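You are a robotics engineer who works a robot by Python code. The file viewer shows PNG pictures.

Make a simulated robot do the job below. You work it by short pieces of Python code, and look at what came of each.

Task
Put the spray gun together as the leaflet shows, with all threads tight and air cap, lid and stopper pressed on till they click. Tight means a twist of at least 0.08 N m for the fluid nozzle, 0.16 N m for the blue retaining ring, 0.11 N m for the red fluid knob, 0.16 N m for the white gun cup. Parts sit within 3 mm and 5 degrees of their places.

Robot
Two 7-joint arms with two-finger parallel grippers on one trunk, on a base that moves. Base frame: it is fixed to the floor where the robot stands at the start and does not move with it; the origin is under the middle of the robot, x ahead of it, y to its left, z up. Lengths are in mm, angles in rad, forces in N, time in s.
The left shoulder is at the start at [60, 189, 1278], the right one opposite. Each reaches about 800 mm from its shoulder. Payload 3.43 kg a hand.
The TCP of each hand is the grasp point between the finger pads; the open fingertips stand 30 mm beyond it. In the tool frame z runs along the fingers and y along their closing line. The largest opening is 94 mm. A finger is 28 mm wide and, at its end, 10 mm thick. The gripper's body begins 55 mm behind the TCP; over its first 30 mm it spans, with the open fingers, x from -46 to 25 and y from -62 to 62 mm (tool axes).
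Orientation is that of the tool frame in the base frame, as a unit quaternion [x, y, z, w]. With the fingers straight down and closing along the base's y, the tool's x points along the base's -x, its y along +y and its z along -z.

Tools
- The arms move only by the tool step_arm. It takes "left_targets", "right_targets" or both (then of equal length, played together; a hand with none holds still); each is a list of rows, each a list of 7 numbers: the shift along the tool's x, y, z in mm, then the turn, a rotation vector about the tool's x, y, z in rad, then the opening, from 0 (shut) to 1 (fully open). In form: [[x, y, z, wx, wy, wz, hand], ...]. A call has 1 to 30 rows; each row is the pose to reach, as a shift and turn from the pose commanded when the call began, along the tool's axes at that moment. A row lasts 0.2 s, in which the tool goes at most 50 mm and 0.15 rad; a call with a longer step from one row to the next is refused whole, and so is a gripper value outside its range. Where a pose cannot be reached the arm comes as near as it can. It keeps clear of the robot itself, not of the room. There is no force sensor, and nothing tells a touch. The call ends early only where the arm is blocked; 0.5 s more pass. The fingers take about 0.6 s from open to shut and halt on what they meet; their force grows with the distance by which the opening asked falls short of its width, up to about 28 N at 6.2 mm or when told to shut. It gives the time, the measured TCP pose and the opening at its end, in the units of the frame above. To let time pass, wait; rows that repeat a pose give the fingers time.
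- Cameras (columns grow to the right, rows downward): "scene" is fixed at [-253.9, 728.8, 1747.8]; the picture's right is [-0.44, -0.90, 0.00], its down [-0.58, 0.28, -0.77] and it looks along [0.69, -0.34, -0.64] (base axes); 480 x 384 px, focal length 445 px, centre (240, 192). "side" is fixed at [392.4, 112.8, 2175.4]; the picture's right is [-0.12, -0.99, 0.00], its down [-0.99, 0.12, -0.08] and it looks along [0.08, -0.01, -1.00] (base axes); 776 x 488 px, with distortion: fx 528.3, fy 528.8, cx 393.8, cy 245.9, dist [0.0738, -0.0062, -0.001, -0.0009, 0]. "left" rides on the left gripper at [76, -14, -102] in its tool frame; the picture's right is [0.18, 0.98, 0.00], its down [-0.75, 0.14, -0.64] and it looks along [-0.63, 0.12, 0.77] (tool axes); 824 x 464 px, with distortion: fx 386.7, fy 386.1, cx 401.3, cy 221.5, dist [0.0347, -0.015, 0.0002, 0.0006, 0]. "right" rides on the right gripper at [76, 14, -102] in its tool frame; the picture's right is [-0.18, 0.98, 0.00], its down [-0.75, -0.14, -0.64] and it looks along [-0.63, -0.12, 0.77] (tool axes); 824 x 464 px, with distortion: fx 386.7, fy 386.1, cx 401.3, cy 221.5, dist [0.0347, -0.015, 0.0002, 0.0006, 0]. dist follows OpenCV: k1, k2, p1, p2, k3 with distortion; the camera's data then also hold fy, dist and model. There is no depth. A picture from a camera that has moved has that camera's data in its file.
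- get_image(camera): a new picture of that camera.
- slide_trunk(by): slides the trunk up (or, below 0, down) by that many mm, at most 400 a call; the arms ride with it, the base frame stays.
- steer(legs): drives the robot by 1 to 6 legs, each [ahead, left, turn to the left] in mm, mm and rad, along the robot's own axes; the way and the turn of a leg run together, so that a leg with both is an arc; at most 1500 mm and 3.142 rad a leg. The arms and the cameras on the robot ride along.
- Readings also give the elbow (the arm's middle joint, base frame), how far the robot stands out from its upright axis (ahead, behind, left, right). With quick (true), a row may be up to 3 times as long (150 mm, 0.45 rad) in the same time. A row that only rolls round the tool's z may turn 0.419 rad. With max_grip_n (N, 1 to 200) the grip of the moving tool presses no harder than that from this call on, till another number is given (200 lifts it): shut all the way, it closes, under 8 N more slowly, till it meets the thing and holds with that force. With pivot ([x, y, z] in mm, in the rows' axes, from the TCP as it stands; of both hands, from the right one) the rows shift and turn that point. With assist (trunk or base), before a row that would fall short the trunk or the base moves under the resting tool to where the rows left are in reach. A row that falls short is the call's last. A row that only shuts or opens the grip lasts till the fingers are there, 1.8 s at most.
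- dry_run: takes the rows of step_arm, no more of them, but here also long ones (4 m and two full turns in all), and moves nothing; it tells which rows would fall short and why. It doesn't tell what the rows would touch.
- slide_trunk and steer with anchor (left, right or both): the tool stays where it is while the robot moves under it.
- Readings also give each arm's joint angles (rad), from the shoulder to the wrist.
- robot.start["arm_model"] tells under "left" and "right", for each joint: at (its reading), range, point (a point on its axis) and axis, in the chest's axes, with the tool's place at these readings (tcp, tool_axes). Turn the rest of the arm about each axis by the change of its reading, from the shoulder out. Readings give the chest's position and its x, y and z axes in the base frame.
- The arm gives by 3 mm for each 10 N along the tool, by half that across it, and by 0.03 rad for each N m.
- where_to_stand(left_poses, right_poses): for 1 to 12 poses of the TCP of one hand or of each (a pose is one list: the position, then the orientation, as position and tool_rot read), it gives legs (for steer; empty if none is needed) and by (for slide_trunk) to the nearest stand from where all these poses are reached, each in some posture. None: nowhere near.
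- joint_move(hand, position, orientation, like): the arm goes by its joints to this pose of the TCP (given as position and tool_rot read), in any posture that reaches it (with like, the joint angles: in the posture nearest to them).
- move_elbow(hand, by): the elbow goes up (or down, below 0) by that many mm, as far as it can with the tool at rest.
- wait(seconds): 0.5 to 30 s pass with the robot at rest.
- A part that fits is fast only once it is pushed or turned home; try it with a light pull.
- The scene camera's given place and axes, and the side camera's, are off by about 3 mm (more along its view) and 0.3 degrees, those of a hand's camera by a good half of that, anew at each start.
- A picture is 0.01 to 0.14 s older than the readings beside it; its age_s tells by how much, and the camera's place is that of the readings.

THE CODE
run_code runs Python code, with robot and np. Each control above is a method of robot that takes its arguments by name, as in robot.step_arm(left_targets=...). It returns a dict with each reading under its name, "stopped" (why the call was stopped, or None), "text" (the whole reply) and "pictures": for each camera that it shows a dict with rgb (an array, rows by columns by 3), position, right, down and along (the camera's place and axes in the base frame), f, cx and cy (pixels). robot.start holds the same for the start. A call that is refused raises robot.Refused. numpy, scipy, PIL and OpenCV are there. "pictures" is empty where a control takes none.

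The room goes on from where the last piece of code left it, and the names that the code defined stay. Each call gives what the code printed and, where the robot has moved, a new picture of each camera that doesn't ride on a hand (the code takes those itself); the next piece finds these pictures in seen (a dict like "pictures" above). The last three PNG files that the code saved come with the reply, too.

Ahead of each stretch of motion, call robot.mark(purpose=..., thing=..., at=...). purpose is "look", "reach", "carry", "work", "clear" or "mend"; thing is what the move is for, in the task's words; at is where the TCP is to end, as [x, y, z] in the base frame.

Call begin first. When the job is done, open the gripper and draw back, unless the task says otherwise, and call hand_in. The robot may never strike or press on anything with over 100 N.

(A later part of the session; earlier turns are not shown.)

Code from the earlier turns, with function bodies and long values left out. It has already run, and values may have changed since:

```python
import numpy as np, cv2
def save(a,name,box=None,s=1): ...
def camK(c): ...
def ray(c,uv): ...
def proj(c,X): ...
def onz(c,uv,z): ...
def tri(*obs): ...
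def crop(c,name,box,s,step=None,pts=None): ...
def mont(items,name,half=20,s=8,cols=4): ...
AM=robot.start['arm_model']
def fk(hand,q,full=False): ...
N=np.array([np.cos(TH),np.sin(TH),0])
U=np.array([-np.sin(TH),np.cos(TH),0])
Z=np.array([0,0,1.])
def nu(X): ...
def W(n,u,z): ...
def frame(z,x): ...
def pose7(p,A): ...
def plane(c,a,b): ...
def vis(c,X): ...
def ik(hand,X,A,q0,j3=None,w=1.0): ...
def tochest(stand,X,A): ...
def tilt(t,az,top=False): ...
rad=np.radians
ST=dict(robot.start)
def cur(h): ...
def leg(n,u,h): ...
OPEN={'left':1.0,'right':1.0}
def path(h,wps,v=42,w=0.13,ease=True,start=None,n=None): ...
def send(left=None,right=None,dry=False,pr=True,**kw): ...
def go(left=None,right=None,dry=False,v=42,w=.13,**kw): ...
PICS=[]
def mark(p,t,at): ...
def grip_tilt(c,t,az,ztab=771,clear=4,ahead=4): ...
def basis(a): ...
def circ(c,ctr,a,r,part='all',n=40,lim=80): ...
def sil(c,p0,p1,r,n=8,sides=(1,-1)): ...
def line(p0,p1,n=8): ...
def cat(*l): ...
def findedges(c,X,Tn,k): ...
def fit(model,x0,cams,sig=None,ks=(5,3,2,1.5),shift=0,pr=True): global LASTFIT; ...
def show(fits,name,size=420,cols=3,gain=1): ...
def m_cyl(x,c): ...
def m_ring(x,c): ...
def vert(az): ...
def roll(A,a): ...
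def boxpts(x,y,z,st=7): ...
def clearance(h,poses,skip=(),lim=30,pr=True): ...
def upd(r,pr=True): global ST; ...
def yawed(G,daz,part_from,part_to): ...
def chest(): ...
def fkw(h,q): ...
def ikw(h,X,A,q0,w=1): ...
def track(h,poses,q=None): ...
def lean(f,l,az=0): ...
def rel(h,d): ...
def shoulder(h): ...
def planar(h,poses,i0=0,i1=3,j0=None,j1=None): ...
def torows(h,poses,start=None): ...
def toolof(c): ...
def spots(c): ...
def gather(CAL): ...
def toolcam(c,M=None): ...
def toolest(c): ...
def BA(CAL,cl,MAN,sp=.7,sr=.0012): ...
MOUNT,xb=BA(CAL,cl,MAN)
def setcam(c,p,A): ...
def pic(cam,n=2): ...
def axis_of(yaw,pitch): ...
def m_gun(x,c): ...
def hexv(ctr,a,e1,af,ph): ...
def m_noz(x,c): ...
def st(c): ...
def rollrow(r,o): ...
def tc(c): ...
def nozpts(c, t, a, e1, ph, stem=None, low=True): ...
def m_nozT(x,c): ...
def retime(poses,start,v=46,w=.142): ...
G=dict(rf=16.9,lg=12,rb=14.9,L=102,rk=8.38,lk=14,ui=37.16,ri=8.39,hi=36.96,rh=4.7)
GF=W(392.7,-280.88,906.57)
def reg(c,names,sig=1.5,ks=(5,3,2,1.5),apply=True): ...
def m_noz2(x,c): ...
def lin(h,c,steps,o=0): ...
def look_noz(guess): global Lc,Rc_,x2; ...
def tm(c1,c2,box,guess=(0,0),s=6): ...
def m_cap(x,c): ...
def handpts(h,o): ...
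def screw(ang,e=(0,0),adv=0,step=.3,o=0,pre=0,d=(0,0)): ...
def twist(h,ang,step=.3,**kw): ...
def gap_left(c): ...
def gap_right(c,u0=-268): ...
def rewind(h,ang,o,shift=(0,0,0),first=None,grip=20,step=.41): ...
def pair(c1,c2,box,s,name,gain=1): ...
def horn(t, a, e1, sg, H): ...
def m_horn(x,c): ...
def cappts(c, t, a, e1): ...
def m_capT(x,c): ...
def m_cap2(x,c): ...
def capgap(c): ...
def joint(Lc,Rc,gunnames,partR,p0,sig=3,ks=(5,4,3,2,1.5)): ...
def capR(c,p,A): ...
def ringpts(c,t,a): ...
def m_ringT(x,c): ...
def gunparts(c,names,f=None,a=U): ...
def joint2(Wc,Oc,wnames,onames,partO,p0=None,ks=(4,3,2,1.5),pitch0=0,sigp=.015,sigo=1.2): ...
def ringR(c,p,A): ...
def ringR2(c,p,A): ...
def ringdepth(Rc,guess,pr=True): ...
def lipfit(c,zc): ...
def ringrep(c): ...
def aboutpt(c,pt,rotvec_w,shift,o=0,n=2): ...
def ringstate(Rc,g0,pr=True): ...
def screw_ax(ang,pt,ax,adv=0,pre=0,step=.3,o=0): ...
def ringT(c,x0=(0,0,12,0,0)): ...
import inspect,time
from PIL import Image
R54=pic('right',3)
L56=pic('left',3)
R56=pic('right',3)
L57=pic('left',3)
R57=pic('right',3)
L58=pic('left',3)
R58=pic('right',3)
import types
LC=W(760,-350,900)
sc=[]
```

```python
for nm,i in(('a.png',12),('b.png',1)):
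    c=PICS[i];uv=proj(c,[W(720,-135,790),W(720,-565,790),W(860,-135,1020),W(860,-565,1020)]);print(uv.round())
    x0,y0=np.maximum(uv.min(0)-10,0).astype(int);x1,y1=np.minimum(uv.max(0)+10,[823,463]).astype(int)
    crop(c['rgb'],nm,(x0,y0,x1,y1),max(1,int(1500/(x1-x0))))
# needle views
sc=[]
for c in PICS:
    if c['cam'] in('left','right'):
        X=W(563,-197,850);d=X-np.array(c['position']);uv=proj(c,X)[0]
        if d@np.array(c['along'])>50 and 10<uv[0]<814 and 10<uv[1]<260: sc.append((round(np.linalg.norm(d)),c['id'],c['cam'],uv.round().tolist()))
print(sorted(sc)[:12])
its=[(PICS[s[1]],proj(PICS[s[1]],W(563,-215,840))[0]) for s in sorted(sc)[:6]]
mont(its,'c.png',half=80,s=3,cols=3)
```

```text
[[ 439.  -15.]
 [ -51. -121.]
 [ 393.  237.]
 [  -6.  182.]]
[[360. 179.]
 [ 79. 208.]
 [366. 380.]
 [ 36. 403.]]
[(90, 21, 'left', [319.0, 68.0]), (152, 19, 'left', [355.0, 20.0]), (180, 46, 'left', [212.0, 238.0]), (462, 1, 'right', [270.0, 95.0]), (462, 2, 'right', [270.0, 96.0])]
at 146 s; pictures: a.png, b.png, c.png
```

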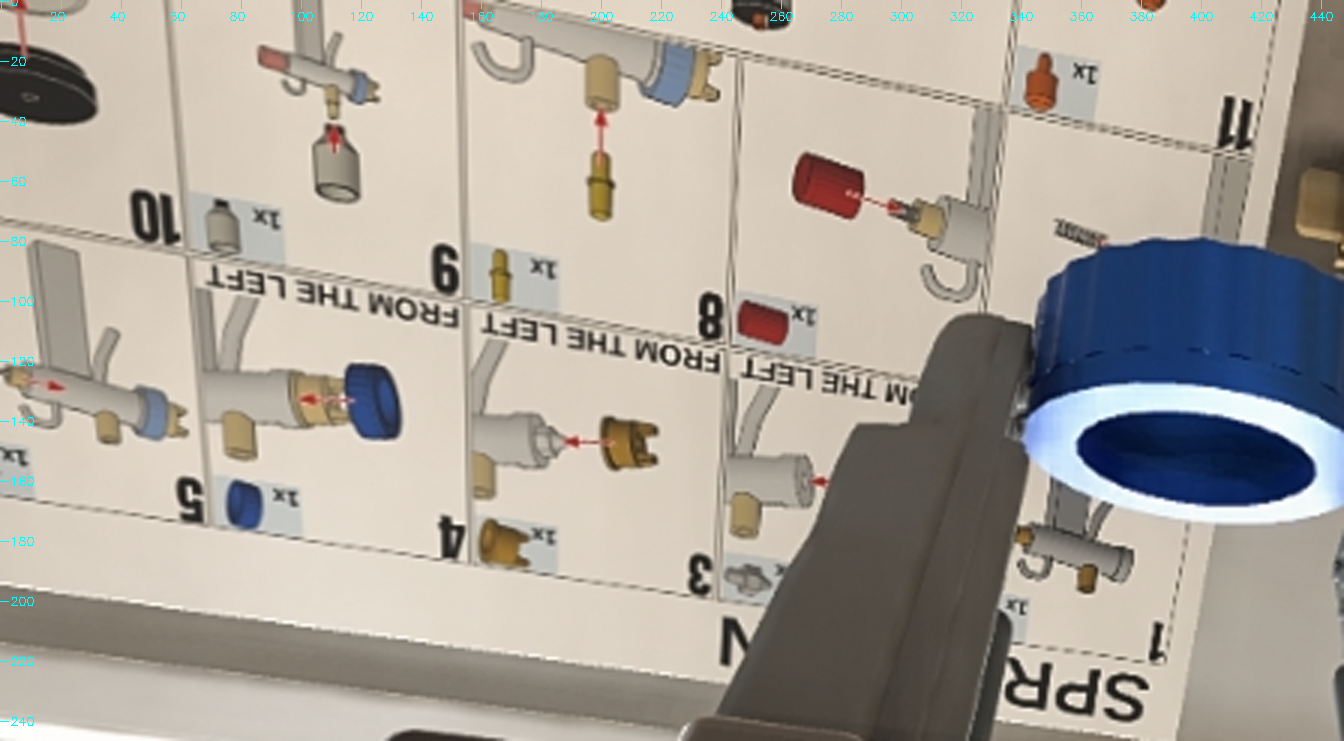

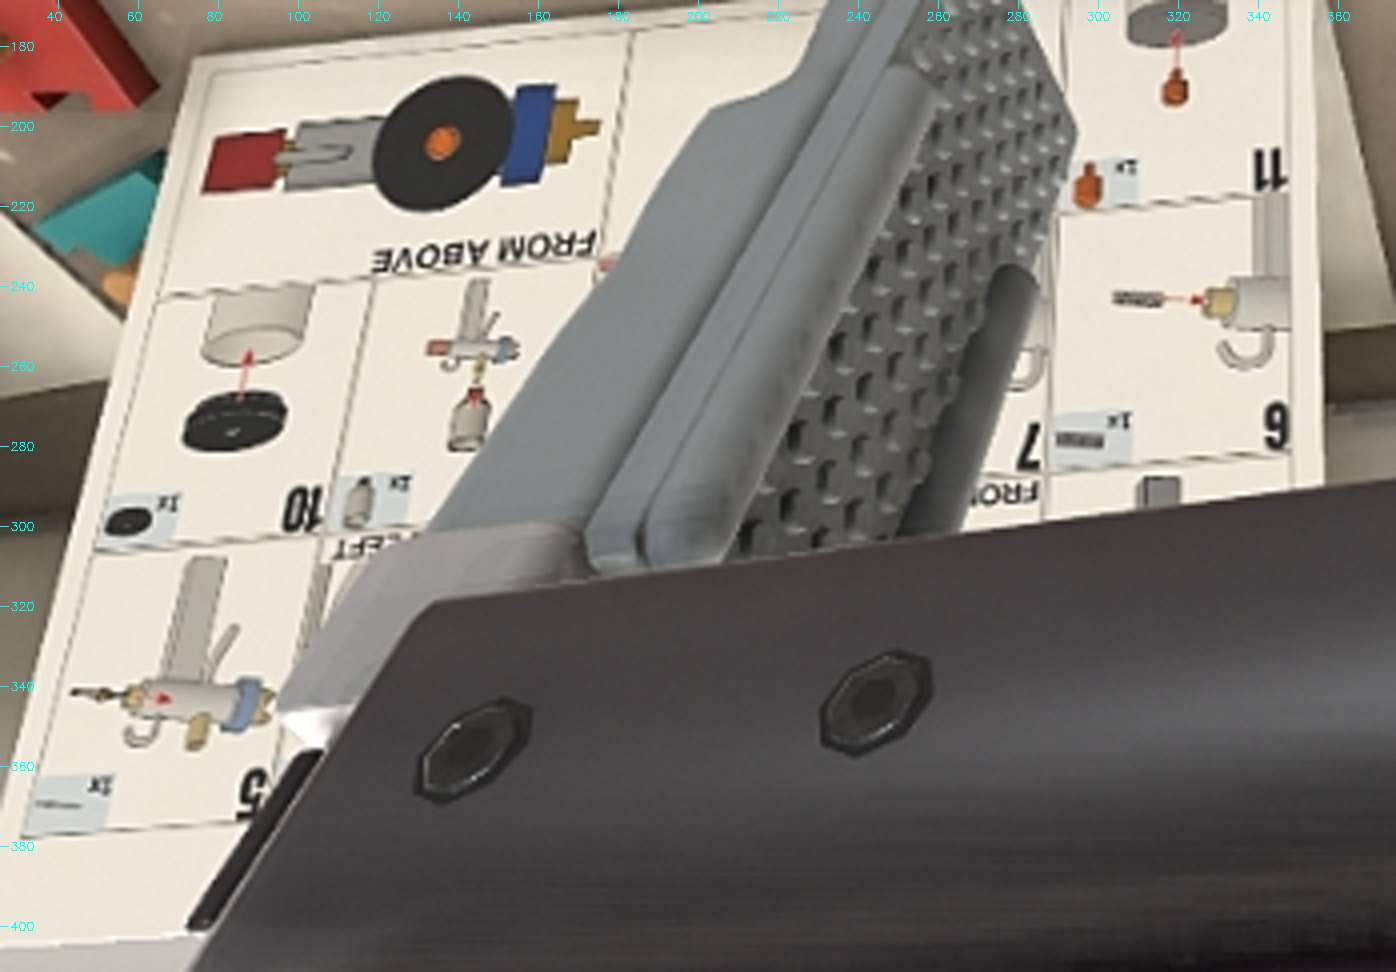

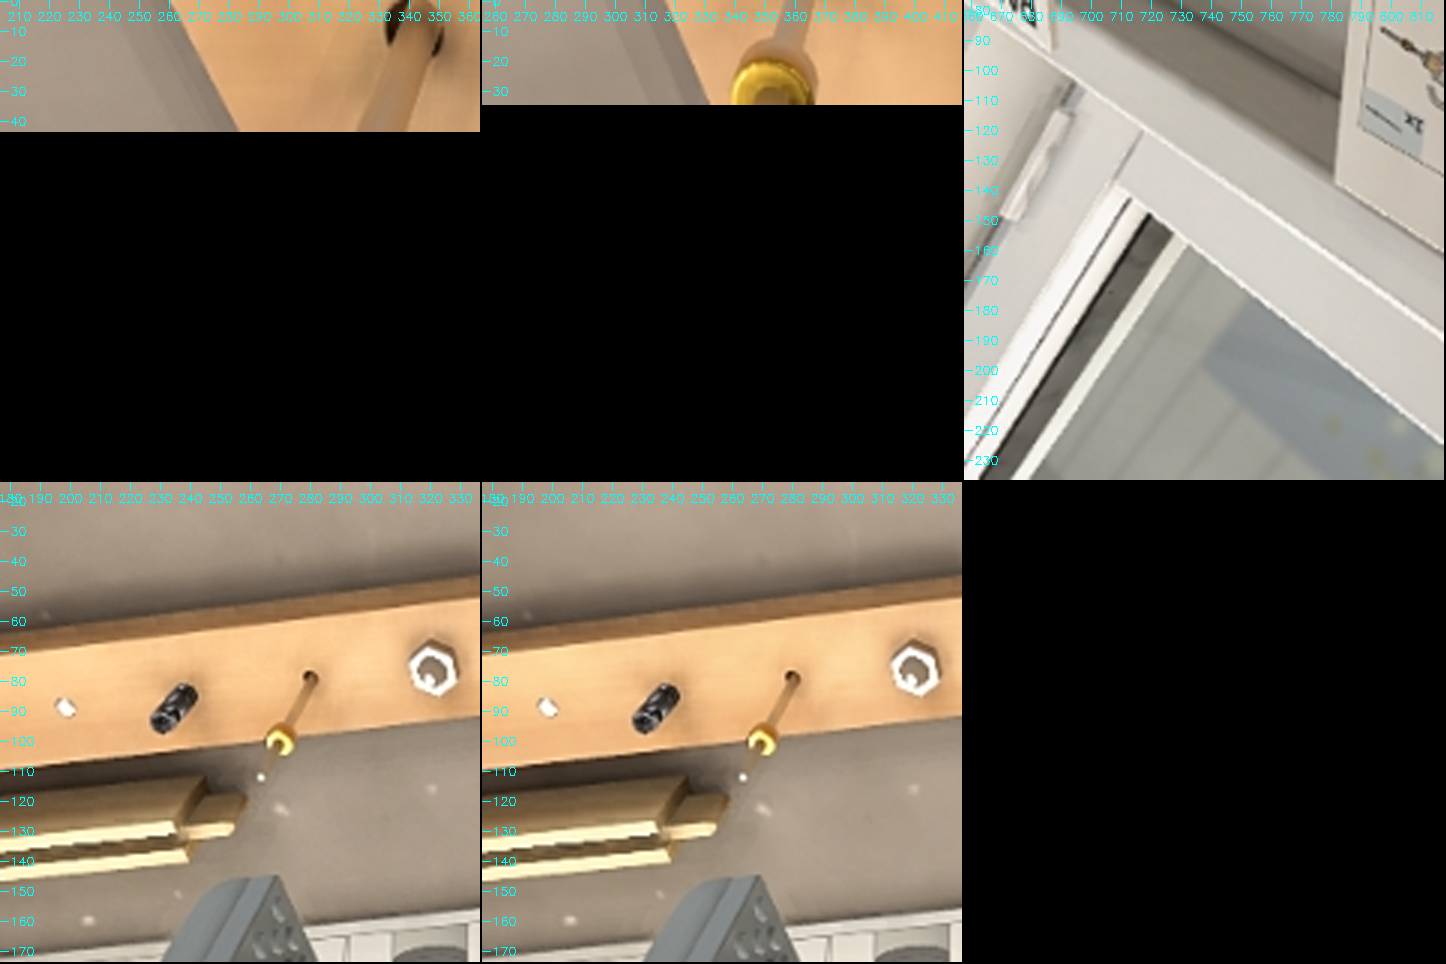

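```python
def links(h,q):
    c,Rc=chest();X,A,P=fk(h,q,True);P=c+P@Rc.T;X=c+Rc@X;A=Rc@A
    cam=X+A@MOUNT[h][0]
    return [(P[1],P[3],58),(P[3],P[5],50),(P[5],X-A[:,2]*70,52),(X-A[:,2]*55+A[:,1]*45,X+A[:,2]*20+A[:,1]*45,20),(X-A[:,2]*55-A[:,1]*45,X+A[:,2]*20-A[:,1]*45,20),(cam,cam-A[:,2]*10,25)]
def segd(a,b,c,d):
    t=np.linspace(0,1,15)[:,None];P=a+t*(b-a);Q=c+t*(d-c);return np.linalg.norm(P[:,None]-Q[None],axis=2).min()
def armgap(ql,qr):
    L=links('left',ql);R_=links('right',qr);return min((round(segd(a[0],a[1],b[0],b[1])-a[2]-b[2]),i,j) for i,a in enumerate(L) for j,b in enumerate(R_))
qr0=np.array(ST['right_joint angles']);ql0=np.array(ST['left_joint angles'])
print([nu(s[1]).round() for s in links('right',qr0)[:3]],[nu(s[1]).round() for s in links('left',ql0)[:3]])
print('left axes',[nu(a).round(2) for a in cur('left')[1].T])
AV=vert(rad(180))
QR={}
for k,X in dict(needle=W(563,-198.6,907),needleup=W(563,-198.6,955),spring=W(562.5,-249,850),springup=W(562.5,-249,890),mid=W(540,-380,960)).items():
    QR[k]=track('right',path('right',[(X,AV,.3)]))[-1];print(k,QR[k].round(2),nu(links('right',QR[k][:7])[0][1]).round())
BE=GF-U*116
def fakecam(h,p,A):
    c=dict(L58 if h=='left' else R58);c.pop('sm',None);setcam(c,p,A);return c
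res=[]
for pit in(25,35,45,55):
  for yaw in(0,15,30):
    for rl in(-60,-45,-30,-15,0,15,30,45,60):
      z=(-U*np.cos(rad(yaw))+N*np.sin(rad(yaw)))*np.cos(rad(pit))-Z*np.sin(rad(pit));A=roll(frame(z,Z),rad(rl))
      for D in(210,250):
        for up in(8,20):
          t,Rm=MOUNT['left'];v=A@Rm@np.array([0,-np.sin(rad(up)),np.cos(rad(up))]);p=BE-v*D-A@t
          q,e=ikw('left',p,A,ql0)[:2]
          if np.max(e)>1 or abs(q[6])>2.95 or q[5]<-1.95: continue
          g=min(armgap(q,Q[:7]) for Q in QR.values());cl=clearance('left',[(p,A,1)],lim=200,pr=False)
          res.append((g[0],pit,yaw,rl,D,up,nu(p).round().tolist(),nu(v).round(2).tolist(),q.round(2).tolist(),g[1:],min(cl.values())[0]))
res=[r for r in res if abs(r[7][1])<.55 and r[-1]>20]
for r in sorted(res,reverse=True)[:25]: print(r)
```

```text
[array([ 365., -399., 1429.]), array([ 479., -331., 1191.]), array([ 479., -332., 1056.])] [array([ 414.,  -43., 1176.]), array([391., -53., 904.]), array([ 392., -188.,  907.])]
left axes [array([0.45, 0.02, 0.89]), array([-0.89,  0.  ,  0.45]), array([ 0.01, -1.  ,  0.02])]
needle [-0.68  1.11  0.23  1.11  0.    0.69 -2.46  0.  ] [ 408. -323. 1299.]
needleup [-0.68  1.    0.22  1.18  0.    0.75 -2.46  0.  ] [ 400. -330. 1335.]
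spring [-0.6   1.16  0.31  1.15  0.    0.53 -2.55  0.  ] [ 425. -342. 1271.]
springup [-0.6   1.05  0.31  1.23  0.    0.56 -2.55  0.  ] [ 419. -346. 1306.]
mid [-0.35  0.64  0.44  1.65  0.    0.42 -2.79  0.  ] [ 407. -428. 1398.]
(20, 55, 30, -45, 250, 20, [365.0, -330.0, 1018.0], [-0.06, -0.47, -0.88], [-0.59, 0.17, 0.7, 2.43, -0.38, -0.75, -2.46], (5, 1), 28.1)
(19, 45, 15, -30, 250, 20, [377.0, -309.0, 1006.0], [-0.09, -0.52, -0.85], [-0.18, 0.21, 0.89, 2.24, -0.97, -0.88, -2.85], (5, 1), 23.6)
(18, 55, 30, -30, 250, 20, [364.0, -332.0, 1020.0], [-0.03, -0.39, -0.92], [-0.6, 0.14, 0.72, 2.42, -0.38, -0.73, -2.71], (5, 1), 30.3)
(18, 45, 30, -30, 250, 20, [355.0, -316.0, 1006.0], [0.05, -0.53, -0.85], [-0.44, 0.32, 0.83, 2.44, -0.45, -1.17, -2.89], (0, 0), 21.9)
(17, 35, 15, -30, 210, 8, [404.0, -345.0, 972.0], [-0.21, -0.54, -0.82], [-0.23, 0.44, 0.98, 1.98, -0.94, -1.09, -2.87], (5, 1), 21.7)
(4, 55, 15, -15, 250, 20, [380.0, -329.0, 1021.0], [-0.07, -0.31, -0.95], [-0.41, 0.01, 0.88, 2.2, -0.95, -0.58, -2.81], (5, 1), 41.6)
(4, 55, 0, -15, 210, 20, [393.0, -339.0, 983.0], [-0.15, -0.28, -0.95], [-0.36, 0.19, 0.94, 1.96, -1.28, -0.59, -2.79], (1, 1), 31.1)
(4, 45, 15, -30, 210, 8, [407.0, -357.0, 979.0], [-0.25, -0.39, -0.89], [-0.38, 0.32, 0.91, 2.03, -0.85, -0.86, -2.74], (5, 1), 25.6)
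(2, 55, 0, -30, 210, 20, [392.0, -340.0, 983.0], [-0.22, -0.32, -0.92], [-0.37, 0.24, 0.87, 2.01, -1.24, -0.6, -2.58], (1, 1), 20.7)
(0, 55, 0, 0, 250, 20, [396.0, -329.0, 1021.0], [-0.06, -0.26, -0.96], [-0.32, 0.06, 0.88, 2.03, -1.5, -0.58, -2.85], (2, 1), 58.6)
(0, 45, 30, -30, 250, 8, [402.0, -337.0, 1015.0], [-0.14, -0.44, -0.89], [-0.43, 0.23, 0.81, 2.29, -0.53, -0.94, -2.75], (5, 1), 36.9)
(-2, 45, 15, -45, 210, 8, [412.0, -350.0, 974.0], [-0.32, -0.49, -0.81], [-0.34, 0.37, 0.88, 2.03, -0.86, -0.87, -2.51], (5, 1), 21.0)
(-2, 35, 15, -30, 250, 8, [413.0, -324.0, 1005.0], [-0.21, -0.54, -0.82], [-0.12, 0.32, 0.92, 2.07, -1.09, -1.03, -2.8], (5, 1), 47.0)
(-3, 55, 15, -60, 250, 20, [384.0, -322.0, 1017.0], [-0.2, -0.51, -0.84], [-0.37, 0.18, 0.7, 2.3, -0.89, -0.64, -2.15], (5, 1), 23.7)
(-3, 45, 0, -15, 250, 20, [398.0, -309.0, 1007.0], [-0.15, -0.44, -0.88], [-0.12, 0.2, 0.91, 2.02, -1.47, -0.78, -2.85], (5, 1), 45.5)
(-6, 55, 30, -15, 250, 8, [405.0, -366.0, 1026.0], [-0.15, -0.19, -0.97], [-0.63, 0.06, 0.81, 2.17, -0.49, -0.52, -2.8], (5, 1), 54.3)
(-6, 55, 15, -30, 250, 20, [382.0, -327.0, 1020.0], [-0.13, -0.37, -0.92], [-0.4, 0.08, 0.81, 2.24, -0.93, -0.6, -2.6], (5, 1), 33.3)
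(-6, 45, 0, -15, 210, 8, [410.0, -366.0, 983.0], [-0.23, -0.26, -0.94], [-0.34, 0.3, 0.94, 1.87, -1.27, -0.77, -2.83], (1, 1), 30.5)
(-6, 35, 0, -30, 210, 8, [417.0, -350.0, 972.0], [-0.35, -0.46, -0.82], [-0.18, 0.46, 0.93, 1.81, -1.35, -0.97, -2.7], (5, 1), 24.1)
(-8, 55, 15, 0, 250, 8, [400.0, -377.0, 1029.0], [-0.08, -0.08, -0.99], [-0.57, -0.02, 0.94, 2.01, -1.02, -0.47, -2.82], (1, 0), 57.0)
(-8, 55, 15, -45, 250, 20, [383.0, -325.0, 1018.0], [-0.18, -0.44, -0.88], [-0.39, 0.13, 0.75, 2.27, -0.91, -0.62, -2.38], (5, 1), 26.9)
(-9, 45, 0, -30, 210, 8, [417.0, -362.0, 979.0], [-0.35, -0.31, -0.89], [-0.31, 0.36, 0.88, 1.88, -1.29, -0.78, -2.58], (1, 1), 25.2)
(-10, 55, 30, -60, 250, 8, [416.0, -328.0, 1007.0], [-0.26, -0.54, -0.8], [-0.44, 0.22, 0.72, 2.24, -0.57, -0.64, -2.14], (5, 1), 20.8)
(-11, 55, 15, -15, 250, 8, [412.0, -370.0, 1026.0], [-0.2, -0.15, -0.97], [-0.51, 0.07, 0.85, 2.04, -1.04, -0.49, -2.6], (1, 0), 54.5)
(-11, 45, 15, -15, 250, 8, [407.0, -350.0, 1021.0], [-0.15, -0.31, -0.94], [-0.35, 0.14, 0.89, 2.11, -0.96, -0.78, -2.88], (5, 1), 54.1)
at 146 s; pictures: none, as the robot has not moved
```

```python
print(AM['left']['range'])
rng=np.random.default_rng(0);res=[];t0=time.time()
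while time.time()-t0<40:
    pit=rng.uniform(10,60);yaw=rng.uniform(-10,50);rl=rng.uniform(-100,100);D=rng.uniform(220,340);up=rng.uniform(5,24);sd=rng.uniform(-12,12)
    z=(-U*np.cos(rad(yaw))+N*np.sin(rad(yaw)))*np.cos(rad(pit))-Z*np.sin(rad(pit));A=roll(frame(z,Z),rad(rl))
    t,Rm=MOUNT['left'];v=A@Rm@np.array([np.tan(rad(sd)),-np.tan(rad(up)),1]);v/=np.linalg.norm(v);p=BE-v*D-A@t
    if abs(v@U)>.78 or v@Z>-.3: continue
    q,e=ikw('left',p,A,ql0 if rl<10 else np.r_[ql0[:6],2.5])[:2]
    if np.max(e)>1 or abs(q[6])>2.92 or q[5]<-1.9 or q[3]>2.33: continue
    g=min(armgap(q,Q[:7]) for Q in QR.values())
    if g[0]<40: continue
    cl=clearance('left',[(p,A,1)],lim=200,pr=False)
    if min(cl.values())[0]<22: continue
    res.append((round(np.sqrt(1-(v@U)**2)/D*1000,2),g[0],round(pit),round(yaw),round(rl),round(D),round(up),round(sd),nu(p).round().tolist(),nu(v).round(2).tolist(),q.round(2).tolist(),min(cl.values())[0]))
print(len(res))
for r in sorted(res,reverse=True)[:25]: print(r)
```

```text
[[-2.25147, 2.25147], [-0.31416, 2.70526], [-0.45379, 1.65806], [0.03491, 2.56563], [-2.86234, 2.86234], [-2.00713, 0.95993], [-3.00197, 3.00197]]
21
(np.float64(3.99), 160, 12, 49, 63, 235, 21, -6, [293.0, -328.0, 915.0], [0.89, -0.35, -0.31], [1.1, 1.24, 1.66, 1.32, -1.5, -1.26, 0.92], 37.9)
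(np.float64(3.68), 155, 34, 43, 87, 263, 16, -4, [285.0, -335.0, 976.0], [0.81, -0.25, -0.53], [1.54, 0.87, 1.66, 1.99, -0.93, -0.82, -0.27], 74.0)
(np.float64(3.58), 171, 14, 40, 57, 249, 22, -11, [284.0, -314.0, 911.0], [0.83, -0.46, -0.31], [1.0, 1.05, 1.66, 1.39, -1.54, -1.18, 1.14], 38.3)
(np.float64(3.47), 170, 13, 36, 64, 268, 11, -5, [272.0, -333.0, 951.0], [0.83, -0.37, -0.41], [1.1, 0.96, 1.66, 1.58, -1.59, -1.06, 0.92], 74.7)
(np.float64(3.39), 71, 32, 50, 72, 295, 9, 5, [284.0, -378.0, 1035.0], [0.69, -0.04, -0.72], [1.41, 1.37, 1.66, 1.99, -0.85, -1.31, -0.25], 107.1)
(np.float64(3.36), 45, 37, 27, 22, 266, 16, 12, [396.0, -303.0, 1023.0], [0.1, -0.45, -0.89], [-0.13, 0.26, 0.88, 2.31, -0.83, -1.1, 2.48], 41.2)
(np.float64(3.34), 159, 19, 48, 60, 278, 20, 2, [282.0, -304.0, 979.0], [0.75, -0.37, -0.54], [0.85, 0.83, 1.66, 1.81, -1.27, -1.43, 0.9], 75.7)
(np.float64(3.22), 81, 47, 24, 96, 270, 24, -2, [345.0, -294.0, 1016.0], [0.53, -0.49, -0.69], [-0.23, -0.06, 1.09, 2.33, -0.78, -0.9, 1.25], 38.1)
(np.float64(3.2), 84, 21, 32, 39, 243, 23, 4, [344.0, -285.0, 957.0], [0.48, -0.63, -0.61], [0.21, 0.67, 1.31, 1.9, -1.07, -1.51, 1.77], 28.1)
(np.float64(3.17), 172, 20, 42, 13, 278, 22, -10, [262.0, -316.0, 967.0], [0.65, -0.47, -0.6], [0.73, 0.96, 1.59, 1.79, -1.25, -1.45, 1.69], 60.1)
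(np.float64(3.13), 181, 20, 28, 58, 293, 9, -9, [256.0, -323.0, 973.0], [0.76, -0.4, -0.51], [1.16, 0.65, 1.66, 1.83, -1.62, -0.83, 1.04], 93.1)
(np.float64(3.06), 183, 17, 48, 78, 319, 14, -6, [213.0, -333.0, 955.0], [0.92, -0.22, -0.33], [0.56, 1.37, 1.66, 1.52, -1.21, -1.79, 0.46], 131.3)
(np.float64(2.88), 104, 48, 16, 97, 271, 21, -12, [339.0, -270.0, 985.0], [0.53, -0.62, -0.57], [0.0, -0.13, 1.33, 2.11, -1.13, -0.79, 1.23], 22.7)
(np.float64(2.75), 93, 36, -5, 96, 289, 5, 7, [313.0, -306.0, 1018.0], [0.51, -0.61, -0.6], [-0.03, -0.06, 1.25, 2.06, -1.55, -0.94, 1.32], 51.5)
(np.float64(2.75), 90, 25, 4, 30, 252, 21, -6, [363.0, -275.0, 963.0], [0.24, -0.72, -0.65], [0.26, 0.53, 1.1, 1.82, -1.61, -1.09, 2.26], 22.2)
(np.float64(2.74), 145, 27, 16, 93, 287, 10, -6, [286.0, -283.0, 955.0], [0.7, -0.61, -0.36], [0.43, 0.29, 1.59, 1.82, -1.43, -1.09, 0.88], 71.4)
(np.float64(2.63), 123, 16, 16, 25, 265, 18, -6, [326.0, -277.0, 960.0], [0.4, -0.72, -0.57], [0.46, 0.69, 1.24, 1.8, -1.57, -1.23, 2.09], 23.5)
(np.float64(2.57), 148, 10, 33, 35, 299, 18, 2, [298.0, -261.0, 976.0], [0.57, -0.64, -0.52], [1.23, 0.72, 1.45, 1.76, -1.92, -0.99, 1.78], 65.3)
(np.float64(2.56), 183, 14, 25, 47, 315, 16, -9, [258.0, -267.0, 965.0], [0.67, -0.59, -0.45], [1.5, 0.69, 1.46, 1.77, -2.32, -0.69, 1.76], 85.9)
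(np.float64(2.39), 156, 19, 25, 92, 306, 24, 2, [308.0, -240.0, 979.0], [0.63, -0.68, -0.37], [0.93, 0.33, 1.53, 1.79, -1.84, -1.05, 1.02], 48.2)
(np.float64(2.25), 137, 17, 9, 43, 328, 11, -6, [297.0, -248.0, 1008.0], [0.46, -0.67, -0.58], [0.72, 0.44, 1.2, 1.98, -1.95, -1.05, 1.91], 93.6)
at 146 s; pictures: none, as the robot has not moved
```

```python
rng=np.random.default_rng(1);res=[];t0=time.time()
while time.time()-t0<30:
    pit=rng.uniform(15,50);yaw=rng.uniform(-5,25);rl=rng.uniform(-50,-10);D=rng.uniform(240,320);up=rng.uniform(14,24);sd=rng.uniform(-8,8)
    z=(-U*np.cos(rad(yaw))+N*np.sin(rad(yaw)))*np.cos(rad(pit))-Z*np.sin(rad(pit));A=roll(frame(z,Z),rad(rl))
    t,Rm=MOUNT['left'];v=A@Rm@np.array([np.tan(rad(sd)),-np.tan(rad(up)),1]);v/=np.linalg.norm(v);p=BE-v*D-A@t
    if abs(v@U)>.82: continue
    q,e=ikw('left',p,A,ql0)[:2]
    if np.max(e)>1 or abs(q[6])>2.9 or q[5]<-1.9 or q[3]>2.4: continue
    g=min(armgap(q,Q[:7]) for Q in QR.values())
    if g[0]<45: continue
    cl=clearance('left',[(p,A,.62)],lim=200,pr=False)
    if min(cl.values())[0]<22: continue
    res.append((round(np.sqrt(1-(v@U)**2)/D*1000,2),g[0],round(pit),round(yaw),round(rl),round(D),round(up),round(sd),nu(p).round().tolist(),nu(v).round(2).tolist(),q.round(2).tolist(),min(cl.values())[0]))
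print(len(res))
for r in sorted(res,reverse=True)[:20]: print(r)
```

```text
14
(np.float64(2.52), 55, 33, 19, -38, 302, 19, -6, [358.0, -273.0, 1038.0], [0.0, -0.65, -0.76], [0.21, 0.26, 0.89, 2.36, -1.24, -1.08, -2.89], 61.2)
(np.float64(2.34), 55, 22, 9, -35, 289, 17, -6, [379.0, -266.0, 1012.0], [-0.09, -0.74, -0.67], [0.32, 0.45, 0.98, 2.01, -1.61, -1.16, -2.85], 42.3)
(np.float64(2.25), 52, 23, 7, -31, 311, 17, -8, [375.0, -252.0, 1031.0], [-0.07, -0.72, -0.7], [0.38, 0.37, 0.93, 2.06, -1.73, -1.13, -2.83], 64.5)
(np.float64(2.24), 70, 21, 10, -35, 290, 19, -7, [366.0, -260.0, 1008.0], [-0.04, -0.76, -0.65], [0.39, 0.47, 1.0, 2.01, -1.65, -1.15, -2.9], 41.4)
(np.float64(2.24), 68, 28, 10, -49, 279, 24, -3, [364.0, -260.0, 998.0], [-0.08, -0.78, -0.62], [0.33, 0.46, 0.95, 2.09, -1.52, -1.06, -2.69], 25.2)
(np.float64(2.23), 62, 33, 24, -44, 316, 17, -1, [370.0, -253.0, 1036.0], [-0.03, -0.71, -0.7], [0.32, 0.28, 0.87, 2.37, -1.26, -1.07, -2.79], 64.5)
(np.float64(2.2), 55, 39, 20, -36, 316, 22, 8, [378.0, -231.0, 1019.0], [-0.06, -0.72, -0.69], [0.35, 0.22, 0.89, 2.27, -1.38, -0.91, -2.82], 55.8)
(np.float64(2.1), 49, 37, 13, -49, 305, 22, 7, [389.0, -234.0, 1003.0], [-0.15, -0.77, -0.62], [0.34, 0.35, 0.86, 2.15, -1.51, -0.92, -2.57], 35.6)
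(np.float64(2.09), 58, 20, 10, -44, 297, 17, -6, [385.0, -253.0, 1010.0], [-0.13, -0.78, -0.61], [0.39, 0.5, 0.95, 1.98, -1.67, -1.17, -2.68], 40.4)
(np.float64(2.06), 50, 18, 4, -40, 300, 18, -7, [391.0, -247.0, 1007.0], [-0.16, -0.79, -0.6], [0.39, 0.54, 0.94, 1.87, -1.82, -1.2, -2.66], 39.5)
(np.float64(2.05), 60, 20, 7, -36, 310, 18, -7, [381.0, -241.0, 1017.0], [-0.11, -0.77, -0.63], [0.44, 0.47, 0.94, 1.95, -1.81, -1.16, -2.74], 50.1)
(np.float64(2.03), 60, 19, 7, -45, 284, 20, -6, [380.0, -254.0, 992.0], [-0.13, -0.82, -0.56], [0.39, 0.58, 0.97, 1.88, -1.74, -1.18, -2.67], 22.8)
(np.float64(2.01), 46, 21, 8, -32, 291, 18, 3, [405.0, -243.0, 980.0], [-0.18, -0.81, -0.56], [0.39, 0.58, 0.99, 1.78, -1.73, -1.17, -2.8], 24.5)
(np.float64(1.93), 51, 26, 5, -42, 317, 22, -1, [393.0, -223.0, 1007.0], [-0.17, -0.79, -0.59], [0.45, 0.46, 0.89, 1.94, -1.85, -1.07, -2.56], 40.7)
at 146 s; pictures: none, as the robot has not moved
```

```python
def obsA(pit,yaw,rl):
    z=(-U*np.cos(rad(yaw))+N*np.sin(rad(yaw)))*np.cos(rad(pit))-Z*np.sin(rad(pit));return roll(frame(z,Z),rad(rl))
pL,AL=cur('left');AO=obsA(26,12,-40);PO=W(370,-260,1012)
OPEN['left']=.75
pl=[(pL,AL,.75)]+path('left',[(pL+AL[:,0]*45+U*14,AL,.8),(PO,AO,.85)],v=32)
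pr_=path('right',[(W(563,-198.6,945),AV,.27)],n=len(pl)-1);pr_=[(cur('right')[0],cur('right')[1],1.)]+pr_
tl=track('left',pl);tr=track('right',pr_);print(tl.round(2),tr.round(2),[armgap(a[:7],b[:7]) for a,b in zip(tl,tr)],sep='\n')
print([armgap(tl[-1][:7],Q[:7]) for Q in QR.values()])
clearance('left',pl,skip=('capon',));clearance('right',pr_)
rl_,rr_=torows('left',pl),torows('right',pr_)
r=send(rl_,rr_,dry=True)
c=fakecam('left',PO,AO);print(proj(c,[BE,BE-U*30,BE-U*100,GF]),proj(c,[PO+AO@[x,y,30] for x in(-14,14) for y in(-40,40)]))
```

```text
[[ 0.37  1.16  0.98  1.23 -1.93 -1.51 -2.88  0.  ]
 [ 0.38  1.11  0.98  1.26 -1.94 -1.52 -2.86  0.  ]
 [ 0.39  0.99  0.98  1.34 -1.94 -1.5  -2.83  0.  ]
 [ 0.41  0.85  1.01  1.48 -1.9  -1.42 -2.82  0.  ]
 [ 0.41  0.7   1.05  1.64 -1.82 -1.31 -2.81  0.  ]
 [ 0.4   0.55  1.06  1.81 -1.73 -1.22 -2.8   0.  ]
 [ 0.37  0.4   1.06  1.97 -1.62 -1.14 -2.78  0.  ]
 [ 0.35  0.33  1.05  2.04 -1.56 -1.1  -2.76  0.  ]]
[[-0.53  0.5   0.47  1.79  0.    0.38 -2.61  0.  ]
 [-0.55  0.53  0.46  1.75  0.    0.41 -2.59  0.  ]
 [-0.58  0.61  0.42  1.66  0.    0.45 -2.56  0.  ]
 [-0.61  0.69  0.39  1.56  0.    0.5  -2.54  0.  ]
 [-0.63  0.77  0.35  1.46  0.    0.56 -2.51  0.  ]
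 [-0.65  0.86  0.31  1.35  0.    0.62 -2.49  0.  ]
 [-0.67  0.96  0.26  1.23  0.    0.69 -2.47  0.  ]
 [-0.68  1.02  0.23  1.16  0.    0.73 -2.46  0.  ]]
[(50, 4, 4), (36, 4, 4), (20, 4, 4), (34, 4, 4), (54, 4, 2), (58, 5, 2), (68, 5, 2), (76, 5, 2)]
[(62, 5, 1), (76, 5, 2), (73, 5, 1), (80, 5, 1), (116, 4, 4)]
left 8 clear {('gun', 'fingers'): (7.6, 0), ('inlet', 'fingers'): (29.9, 0)}
right 8 clear {('needle', 'fingers'): (23.6, 7)}
8 rows: every row is in reach
[[368.04  83.14]
 [388.59  65.56]
 [428.06  31.67]
 [254.48 179.5 ]] [[292.1  165.17]
 [485.56 195.08]
 [292.19  97.5 ]
 [509.79 135.56]]
at 146 s; pictures: scene, side
```

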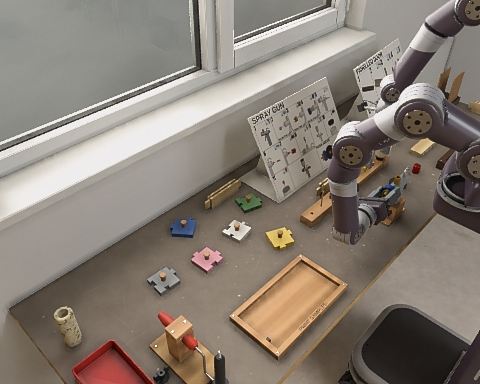

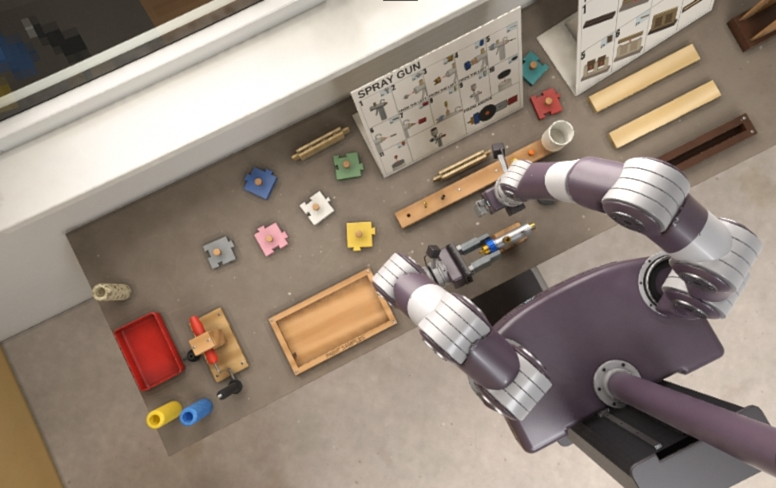

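```python
mark('clear','blue retaining ring',pL)
r=send(left=[[0,0,0,0,0,0,.75]],pr=False)
R59=pic('right',3);L59=pic('left',2);ringstate(R59,8.0)
mark('reach','needle',W(563,-198.6,945))
pl2=[(pL,AL,.75)]+pl[1:];pr2=path('right',[(W(563,-198.6,945),AV,.27)],n=7)
r=send(torows('left',pl2,start=(pL,AL)),torows('right',pr2))
L60=pic('left',3);R60=pic('right',3)
Image.fromarray(L60['rgb']).save('a.png');Image.fromarray(R60['rgb']).save('b.png')
```

```text
ring front from face 8.2 gun pitch -20 gun shift mm [-0.61  0.53]
t 149.1 stopped None
  left [ 369.85 -261.81 1010.3 ] w 80.2 q [ 0.34  0.34  1.05  2.05 -1.54 -1.1  -2.8 ]
  right [ 565.35 -199.59  946.  ] w 27.9 q [-0.68  1.01  0.23  1.15 -0.01  0.74 -2.45]
  ! left joints allow a turn about the tool's z of: [0.524, -3.142]
  ! right joints allow a turn about the tool's z of: [5.411, -0.524]
at 149 s; pictures: scene, side, f.png, a.png, b.png
```

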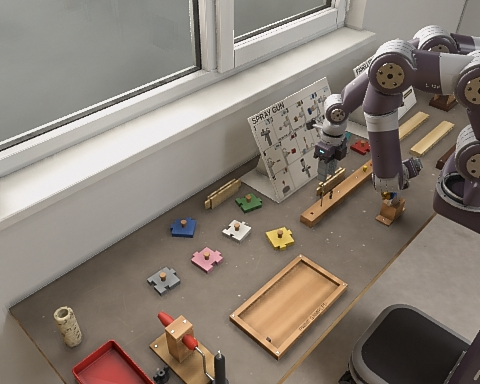

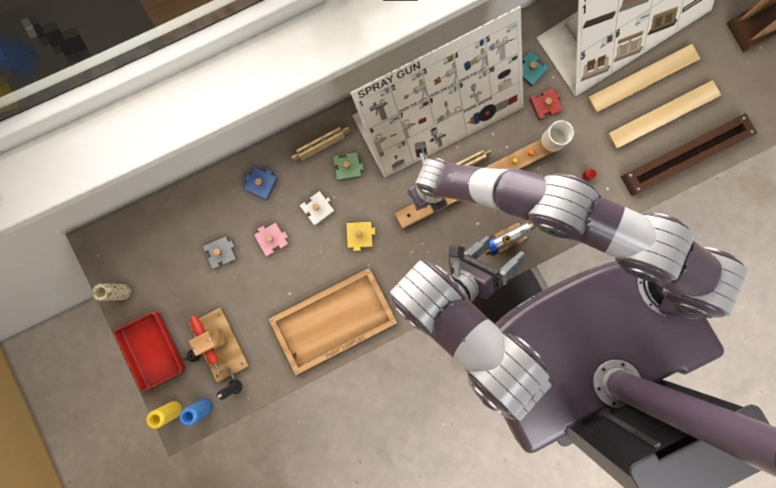

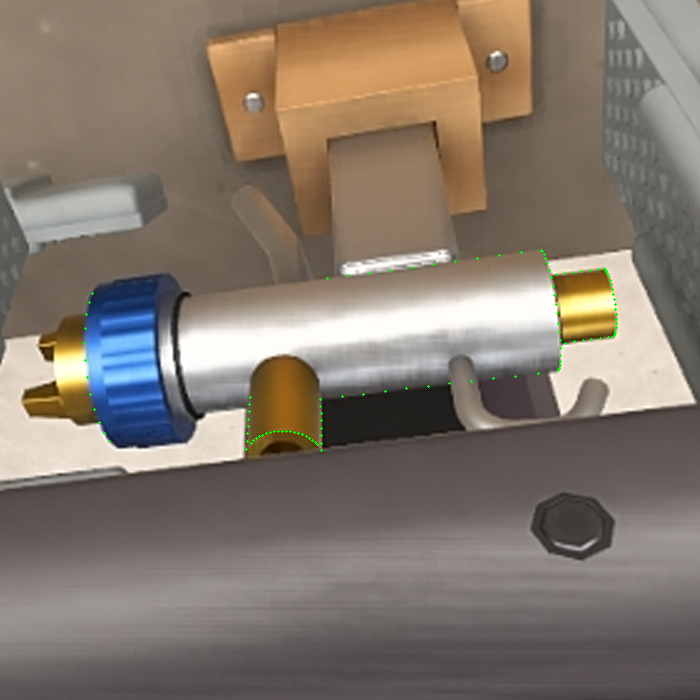

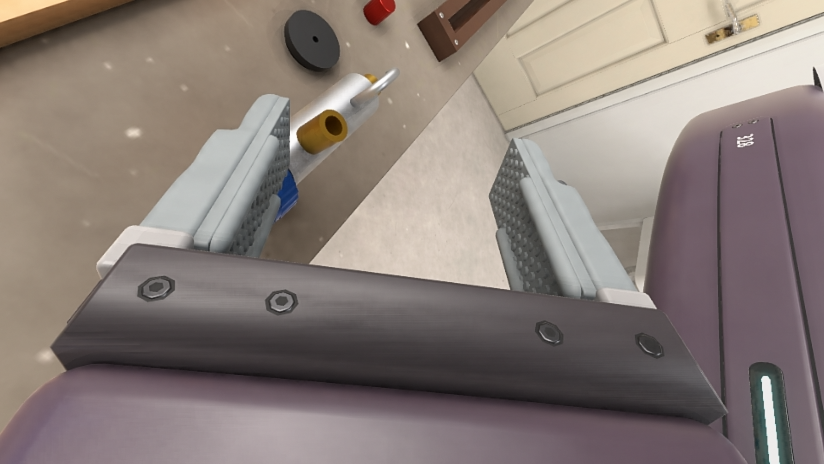

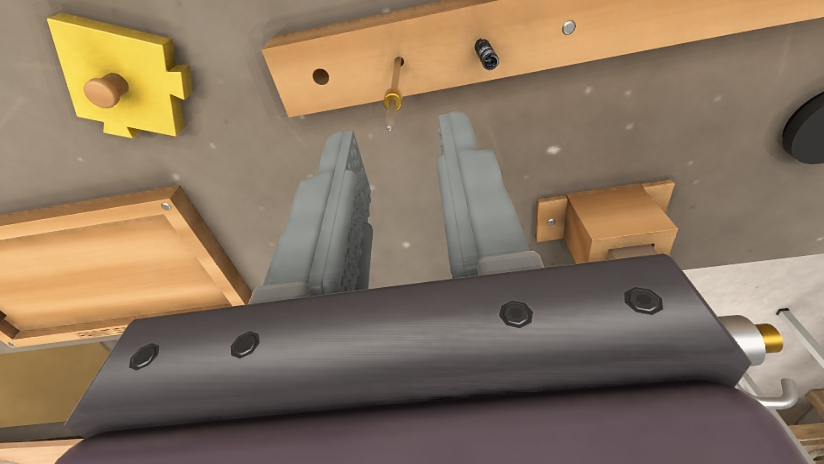

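```python
print(nu(R60['tp']),[nu(a).round(3) for a in R60['tA'].T])
pts=proj(R60,[W(563,-198.6,799.5),W(563.4,-195,891.3),W(563.3,-196.1,864),W(562.5,-249,799.5),W(562.5,-249,832)]);print(pts)
crop(R60['rgb'],'a.png',(370,25,510,145),9,pts=pts)
its=[(c,proj(c,W(563,-197,850))[0],proj(c,[W(563,-198.6,799.5),W(563.4,-195,891.3),W(563.3,-196.1,864)])) for c in(PICS[21],PICS[19])]
Image.fromarray(np.hstack([crop(c['rgb'],None,(250,0,450,200),4,pts=p) for c,_,p in its])).save('b.png')
```

```text
[ 565.24 -199.31  945.38] [array([1., 0., 0.]), array([ 0.  , -1.  ,  0.01]), array([ 0.  , -0.01, -1.  ])]
[[399.67  62.15]
 [392.03 132.25]
 [394.94 106.01]
 [482.47  46.49]
 [492.49  64.61]]
at 149 s; pictures: a.png, b.png
```

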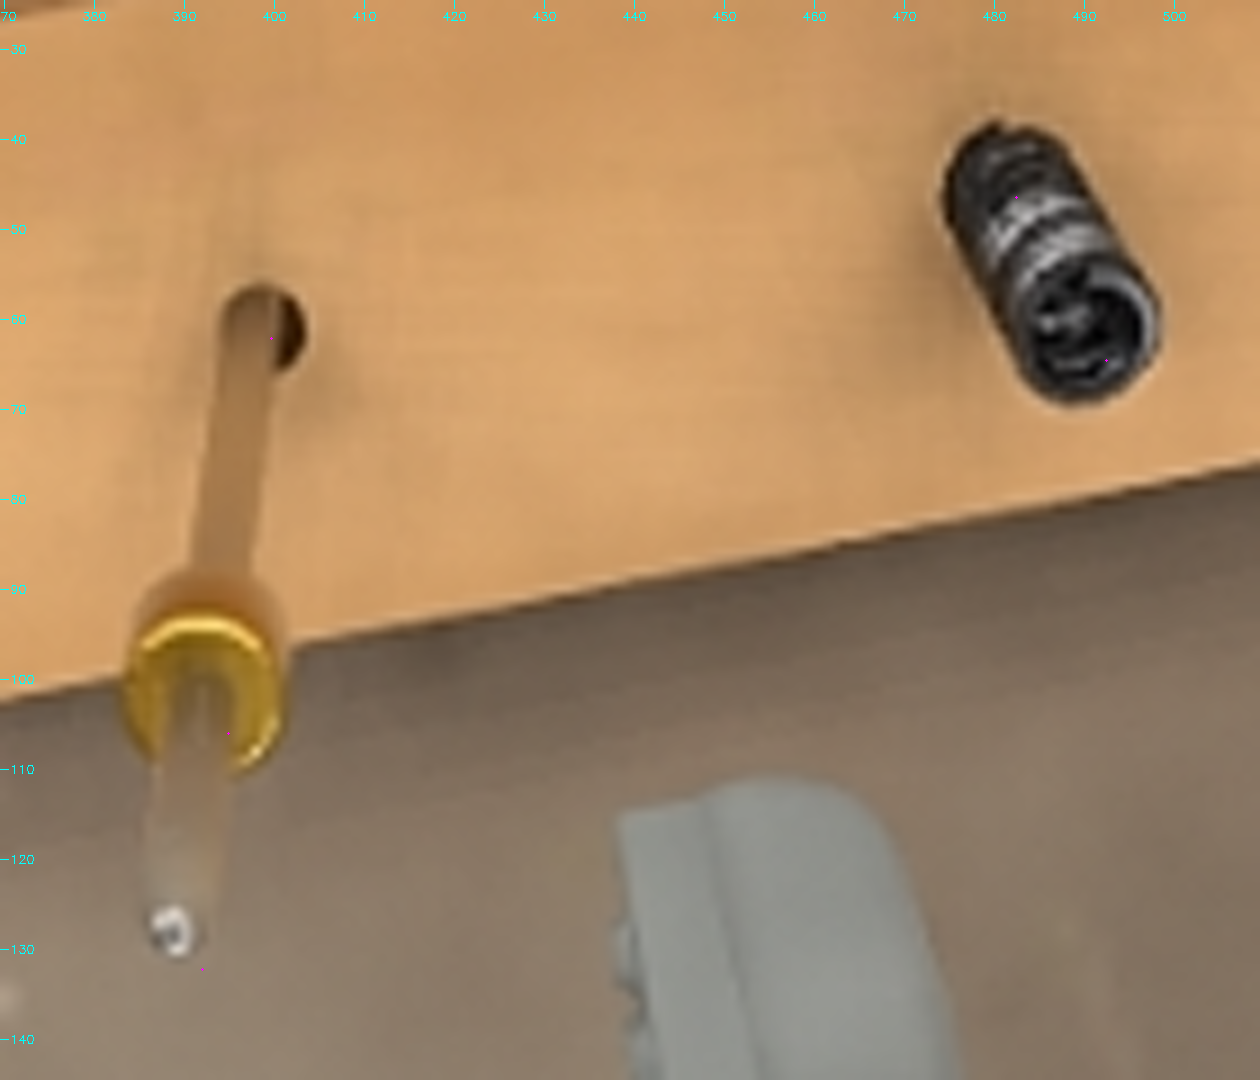

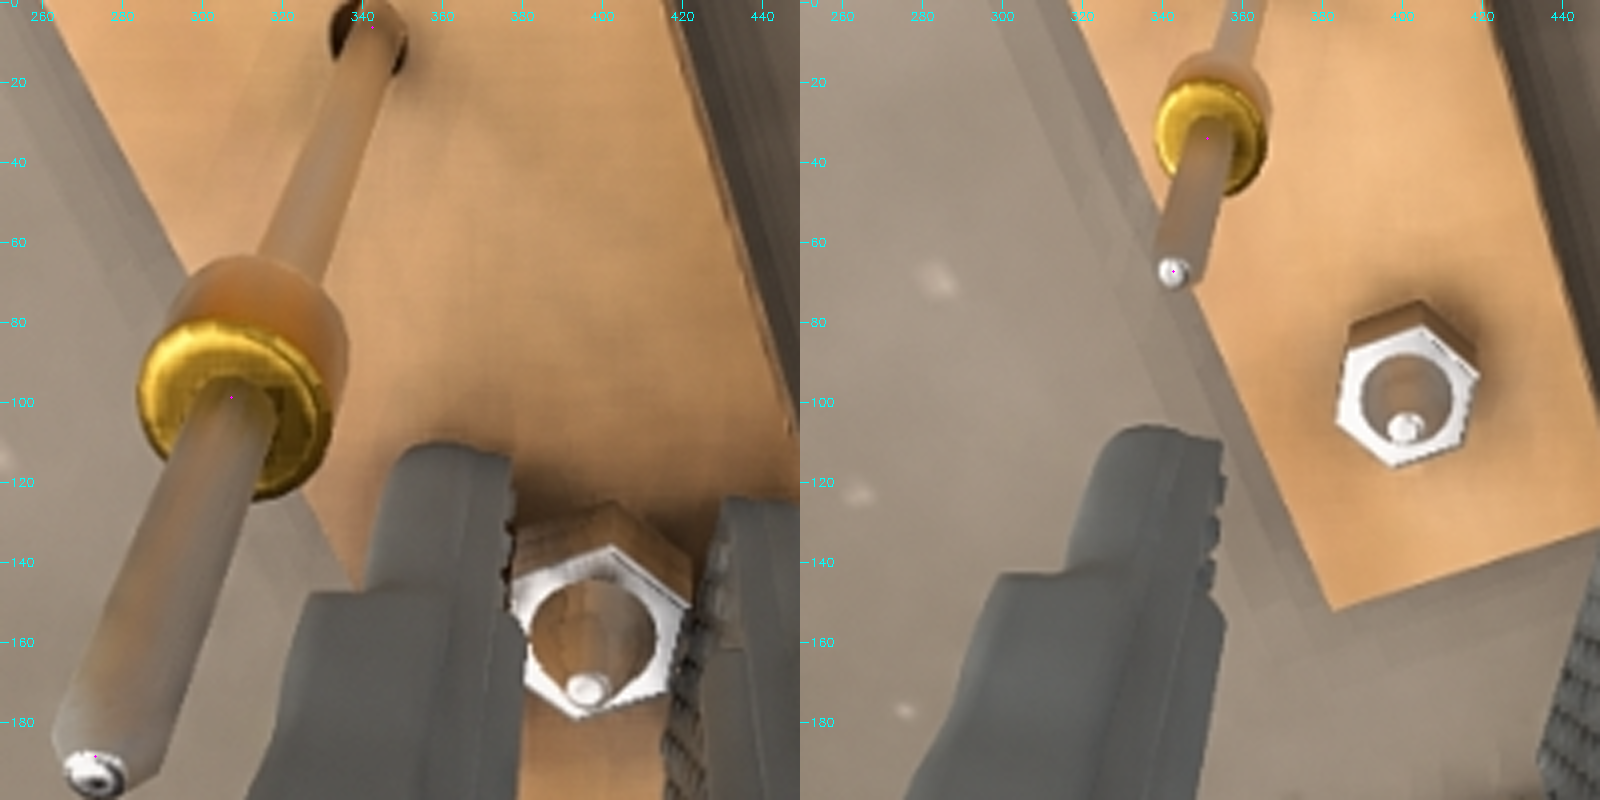

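```python
P21,P19=PICS[21],PICS[19]
for nm,o in dict(top=[(R60,(388.6,128.0)),(P21,(273.3,193)),(P19,(342.7,67.5))],collar=[(R60,(392,101.8)),(P21,(307.7,101.5)),(P19,(352,33.7))],hole=[(R60,(398.8,61.2)),(P21,(341.5,8))]).items():
    X,e=tri(*o);print(nm,nu(X),e)
print('hole on plane',nu(onz(R60,(398.8,61.2),799.5)),nu(onz(P21,(341.5,8),799.5)))
def m_nd(x,c):
    b=W(x[0],x[1],799.5);a=Z+N*x[2]+U*x[3];a/=np.linalg.norm(a);ct=b+a*x[4]
    l=[sil(c,b+a*8,ct-a*25,x[6],6),sil(c,ct+a*10,ct+a*21,x[7],6),circ(c,ct-a*.4,a,x[8],(100,140),n=8),circ(c,ct-a*.4,a,x[8],(-140,-100),n=8),circ(c,ct-a*x[5],a,x[8],(30,80),n=8),circ(c,ct-a*x[5],a,x[8],(-80,-30),n=8),sil(c,ct-a*1,ct-a*(x[5]-1),x[8],3)]
    return cat(*l)
x=fit(m_nd,[563.4,-197.5,.005,.035,63,8,2,2,4.4],[R60,P21,P19],sig=[2,2,.02,.02,3,2,.3,.3,.5],shift=.7,ks=(4,3,2,1.5));show(LASTFIT,'f.png',500)
```

```text
top [ 564.48 -193.9   889.44] [0.3, 0.5, 0.8]
collar [ 564.23 -195.    860.85] [0.2, 0.5, 0.7]
hole [ 563.55 -198.21  799.16] [0.0, 0.0]
hole on plane [ 563.65 -198.18  799.5 ] [ 563.49 -198.3   799.5 ]
fit [ 563.31 -197.6     0.01    0.04   63.26    8.66    1.9     1.94    4.48] rms 0.4 n ['45/46', '46/46', '39/46'] [[0.3, 0.4, -0.2], [0.0, 0.2, 0.6], [-0.3, -0.5, -0.4]]
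at 149 s; pictures: f.png
```

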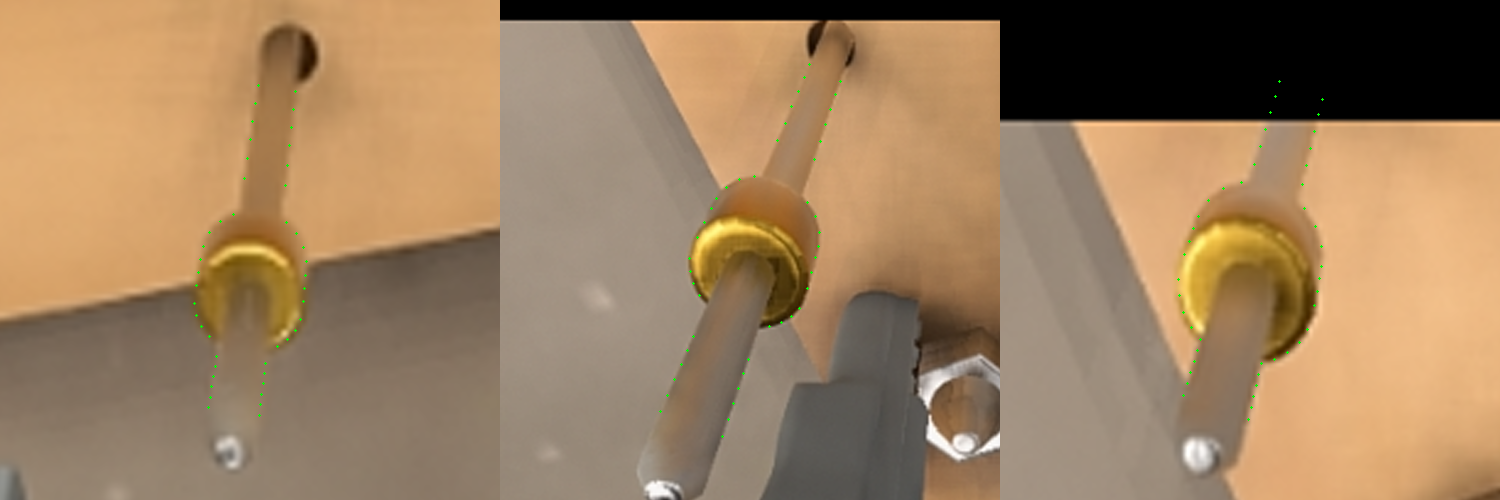

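```python
aN=Z+N*.01+U*.025;aN/=np.linalg.norm(aN);AN=frame(-aN,N);PN=W(563.7,-198.0,799.5)+aN*102.5
mark('reach','needle',PN)
ps=path('right',[(PN+aN*25,AN,.22),(PN,AN,.2)],start=st(R60),n=3)
rows=torows('right',ps,start=st(R60));rows.append(rollrow(rows[-1],0))
r=send(right=rows,max_grip_n=20)
R61=pic('right',3);print(nu(R61['tp']),nu(PN),[nu(a).round(3) for a in R61['tA'].T])
crop(R61['rgb'],'a.png',(330,40,510,220),6,pts=proj(R61,[W(563.6,-198.2,799.5),W(563.6,-198.2,799.5)+aN*62.5]))
```

```text
t 151.2 stopped None
  left [ 369.65 -262.06 1010.3 ] w 80.2 q [ 0.34  0.34  1.05  2.05 -1.55 -1.1  -2.8 ]
  right [ 563.22 -193.8   901.2 ] w 2.7 q [-0.69  1.14  0.23  1.06 -0.02  0.73 -2.43]
  ! right joints allow a turn about the tool's z of: [5.411, -0.524]
[ 564.61 -194.99  900.68] [ 564.72 -195.44  901.96] [array([ 1.  , -0.  , -0.01]), array([-0.  , -1.  ,  0.02]), array([-0.01, -0.02, -1.  ])]
at 151 s; pictures: scene, side, a.png
```

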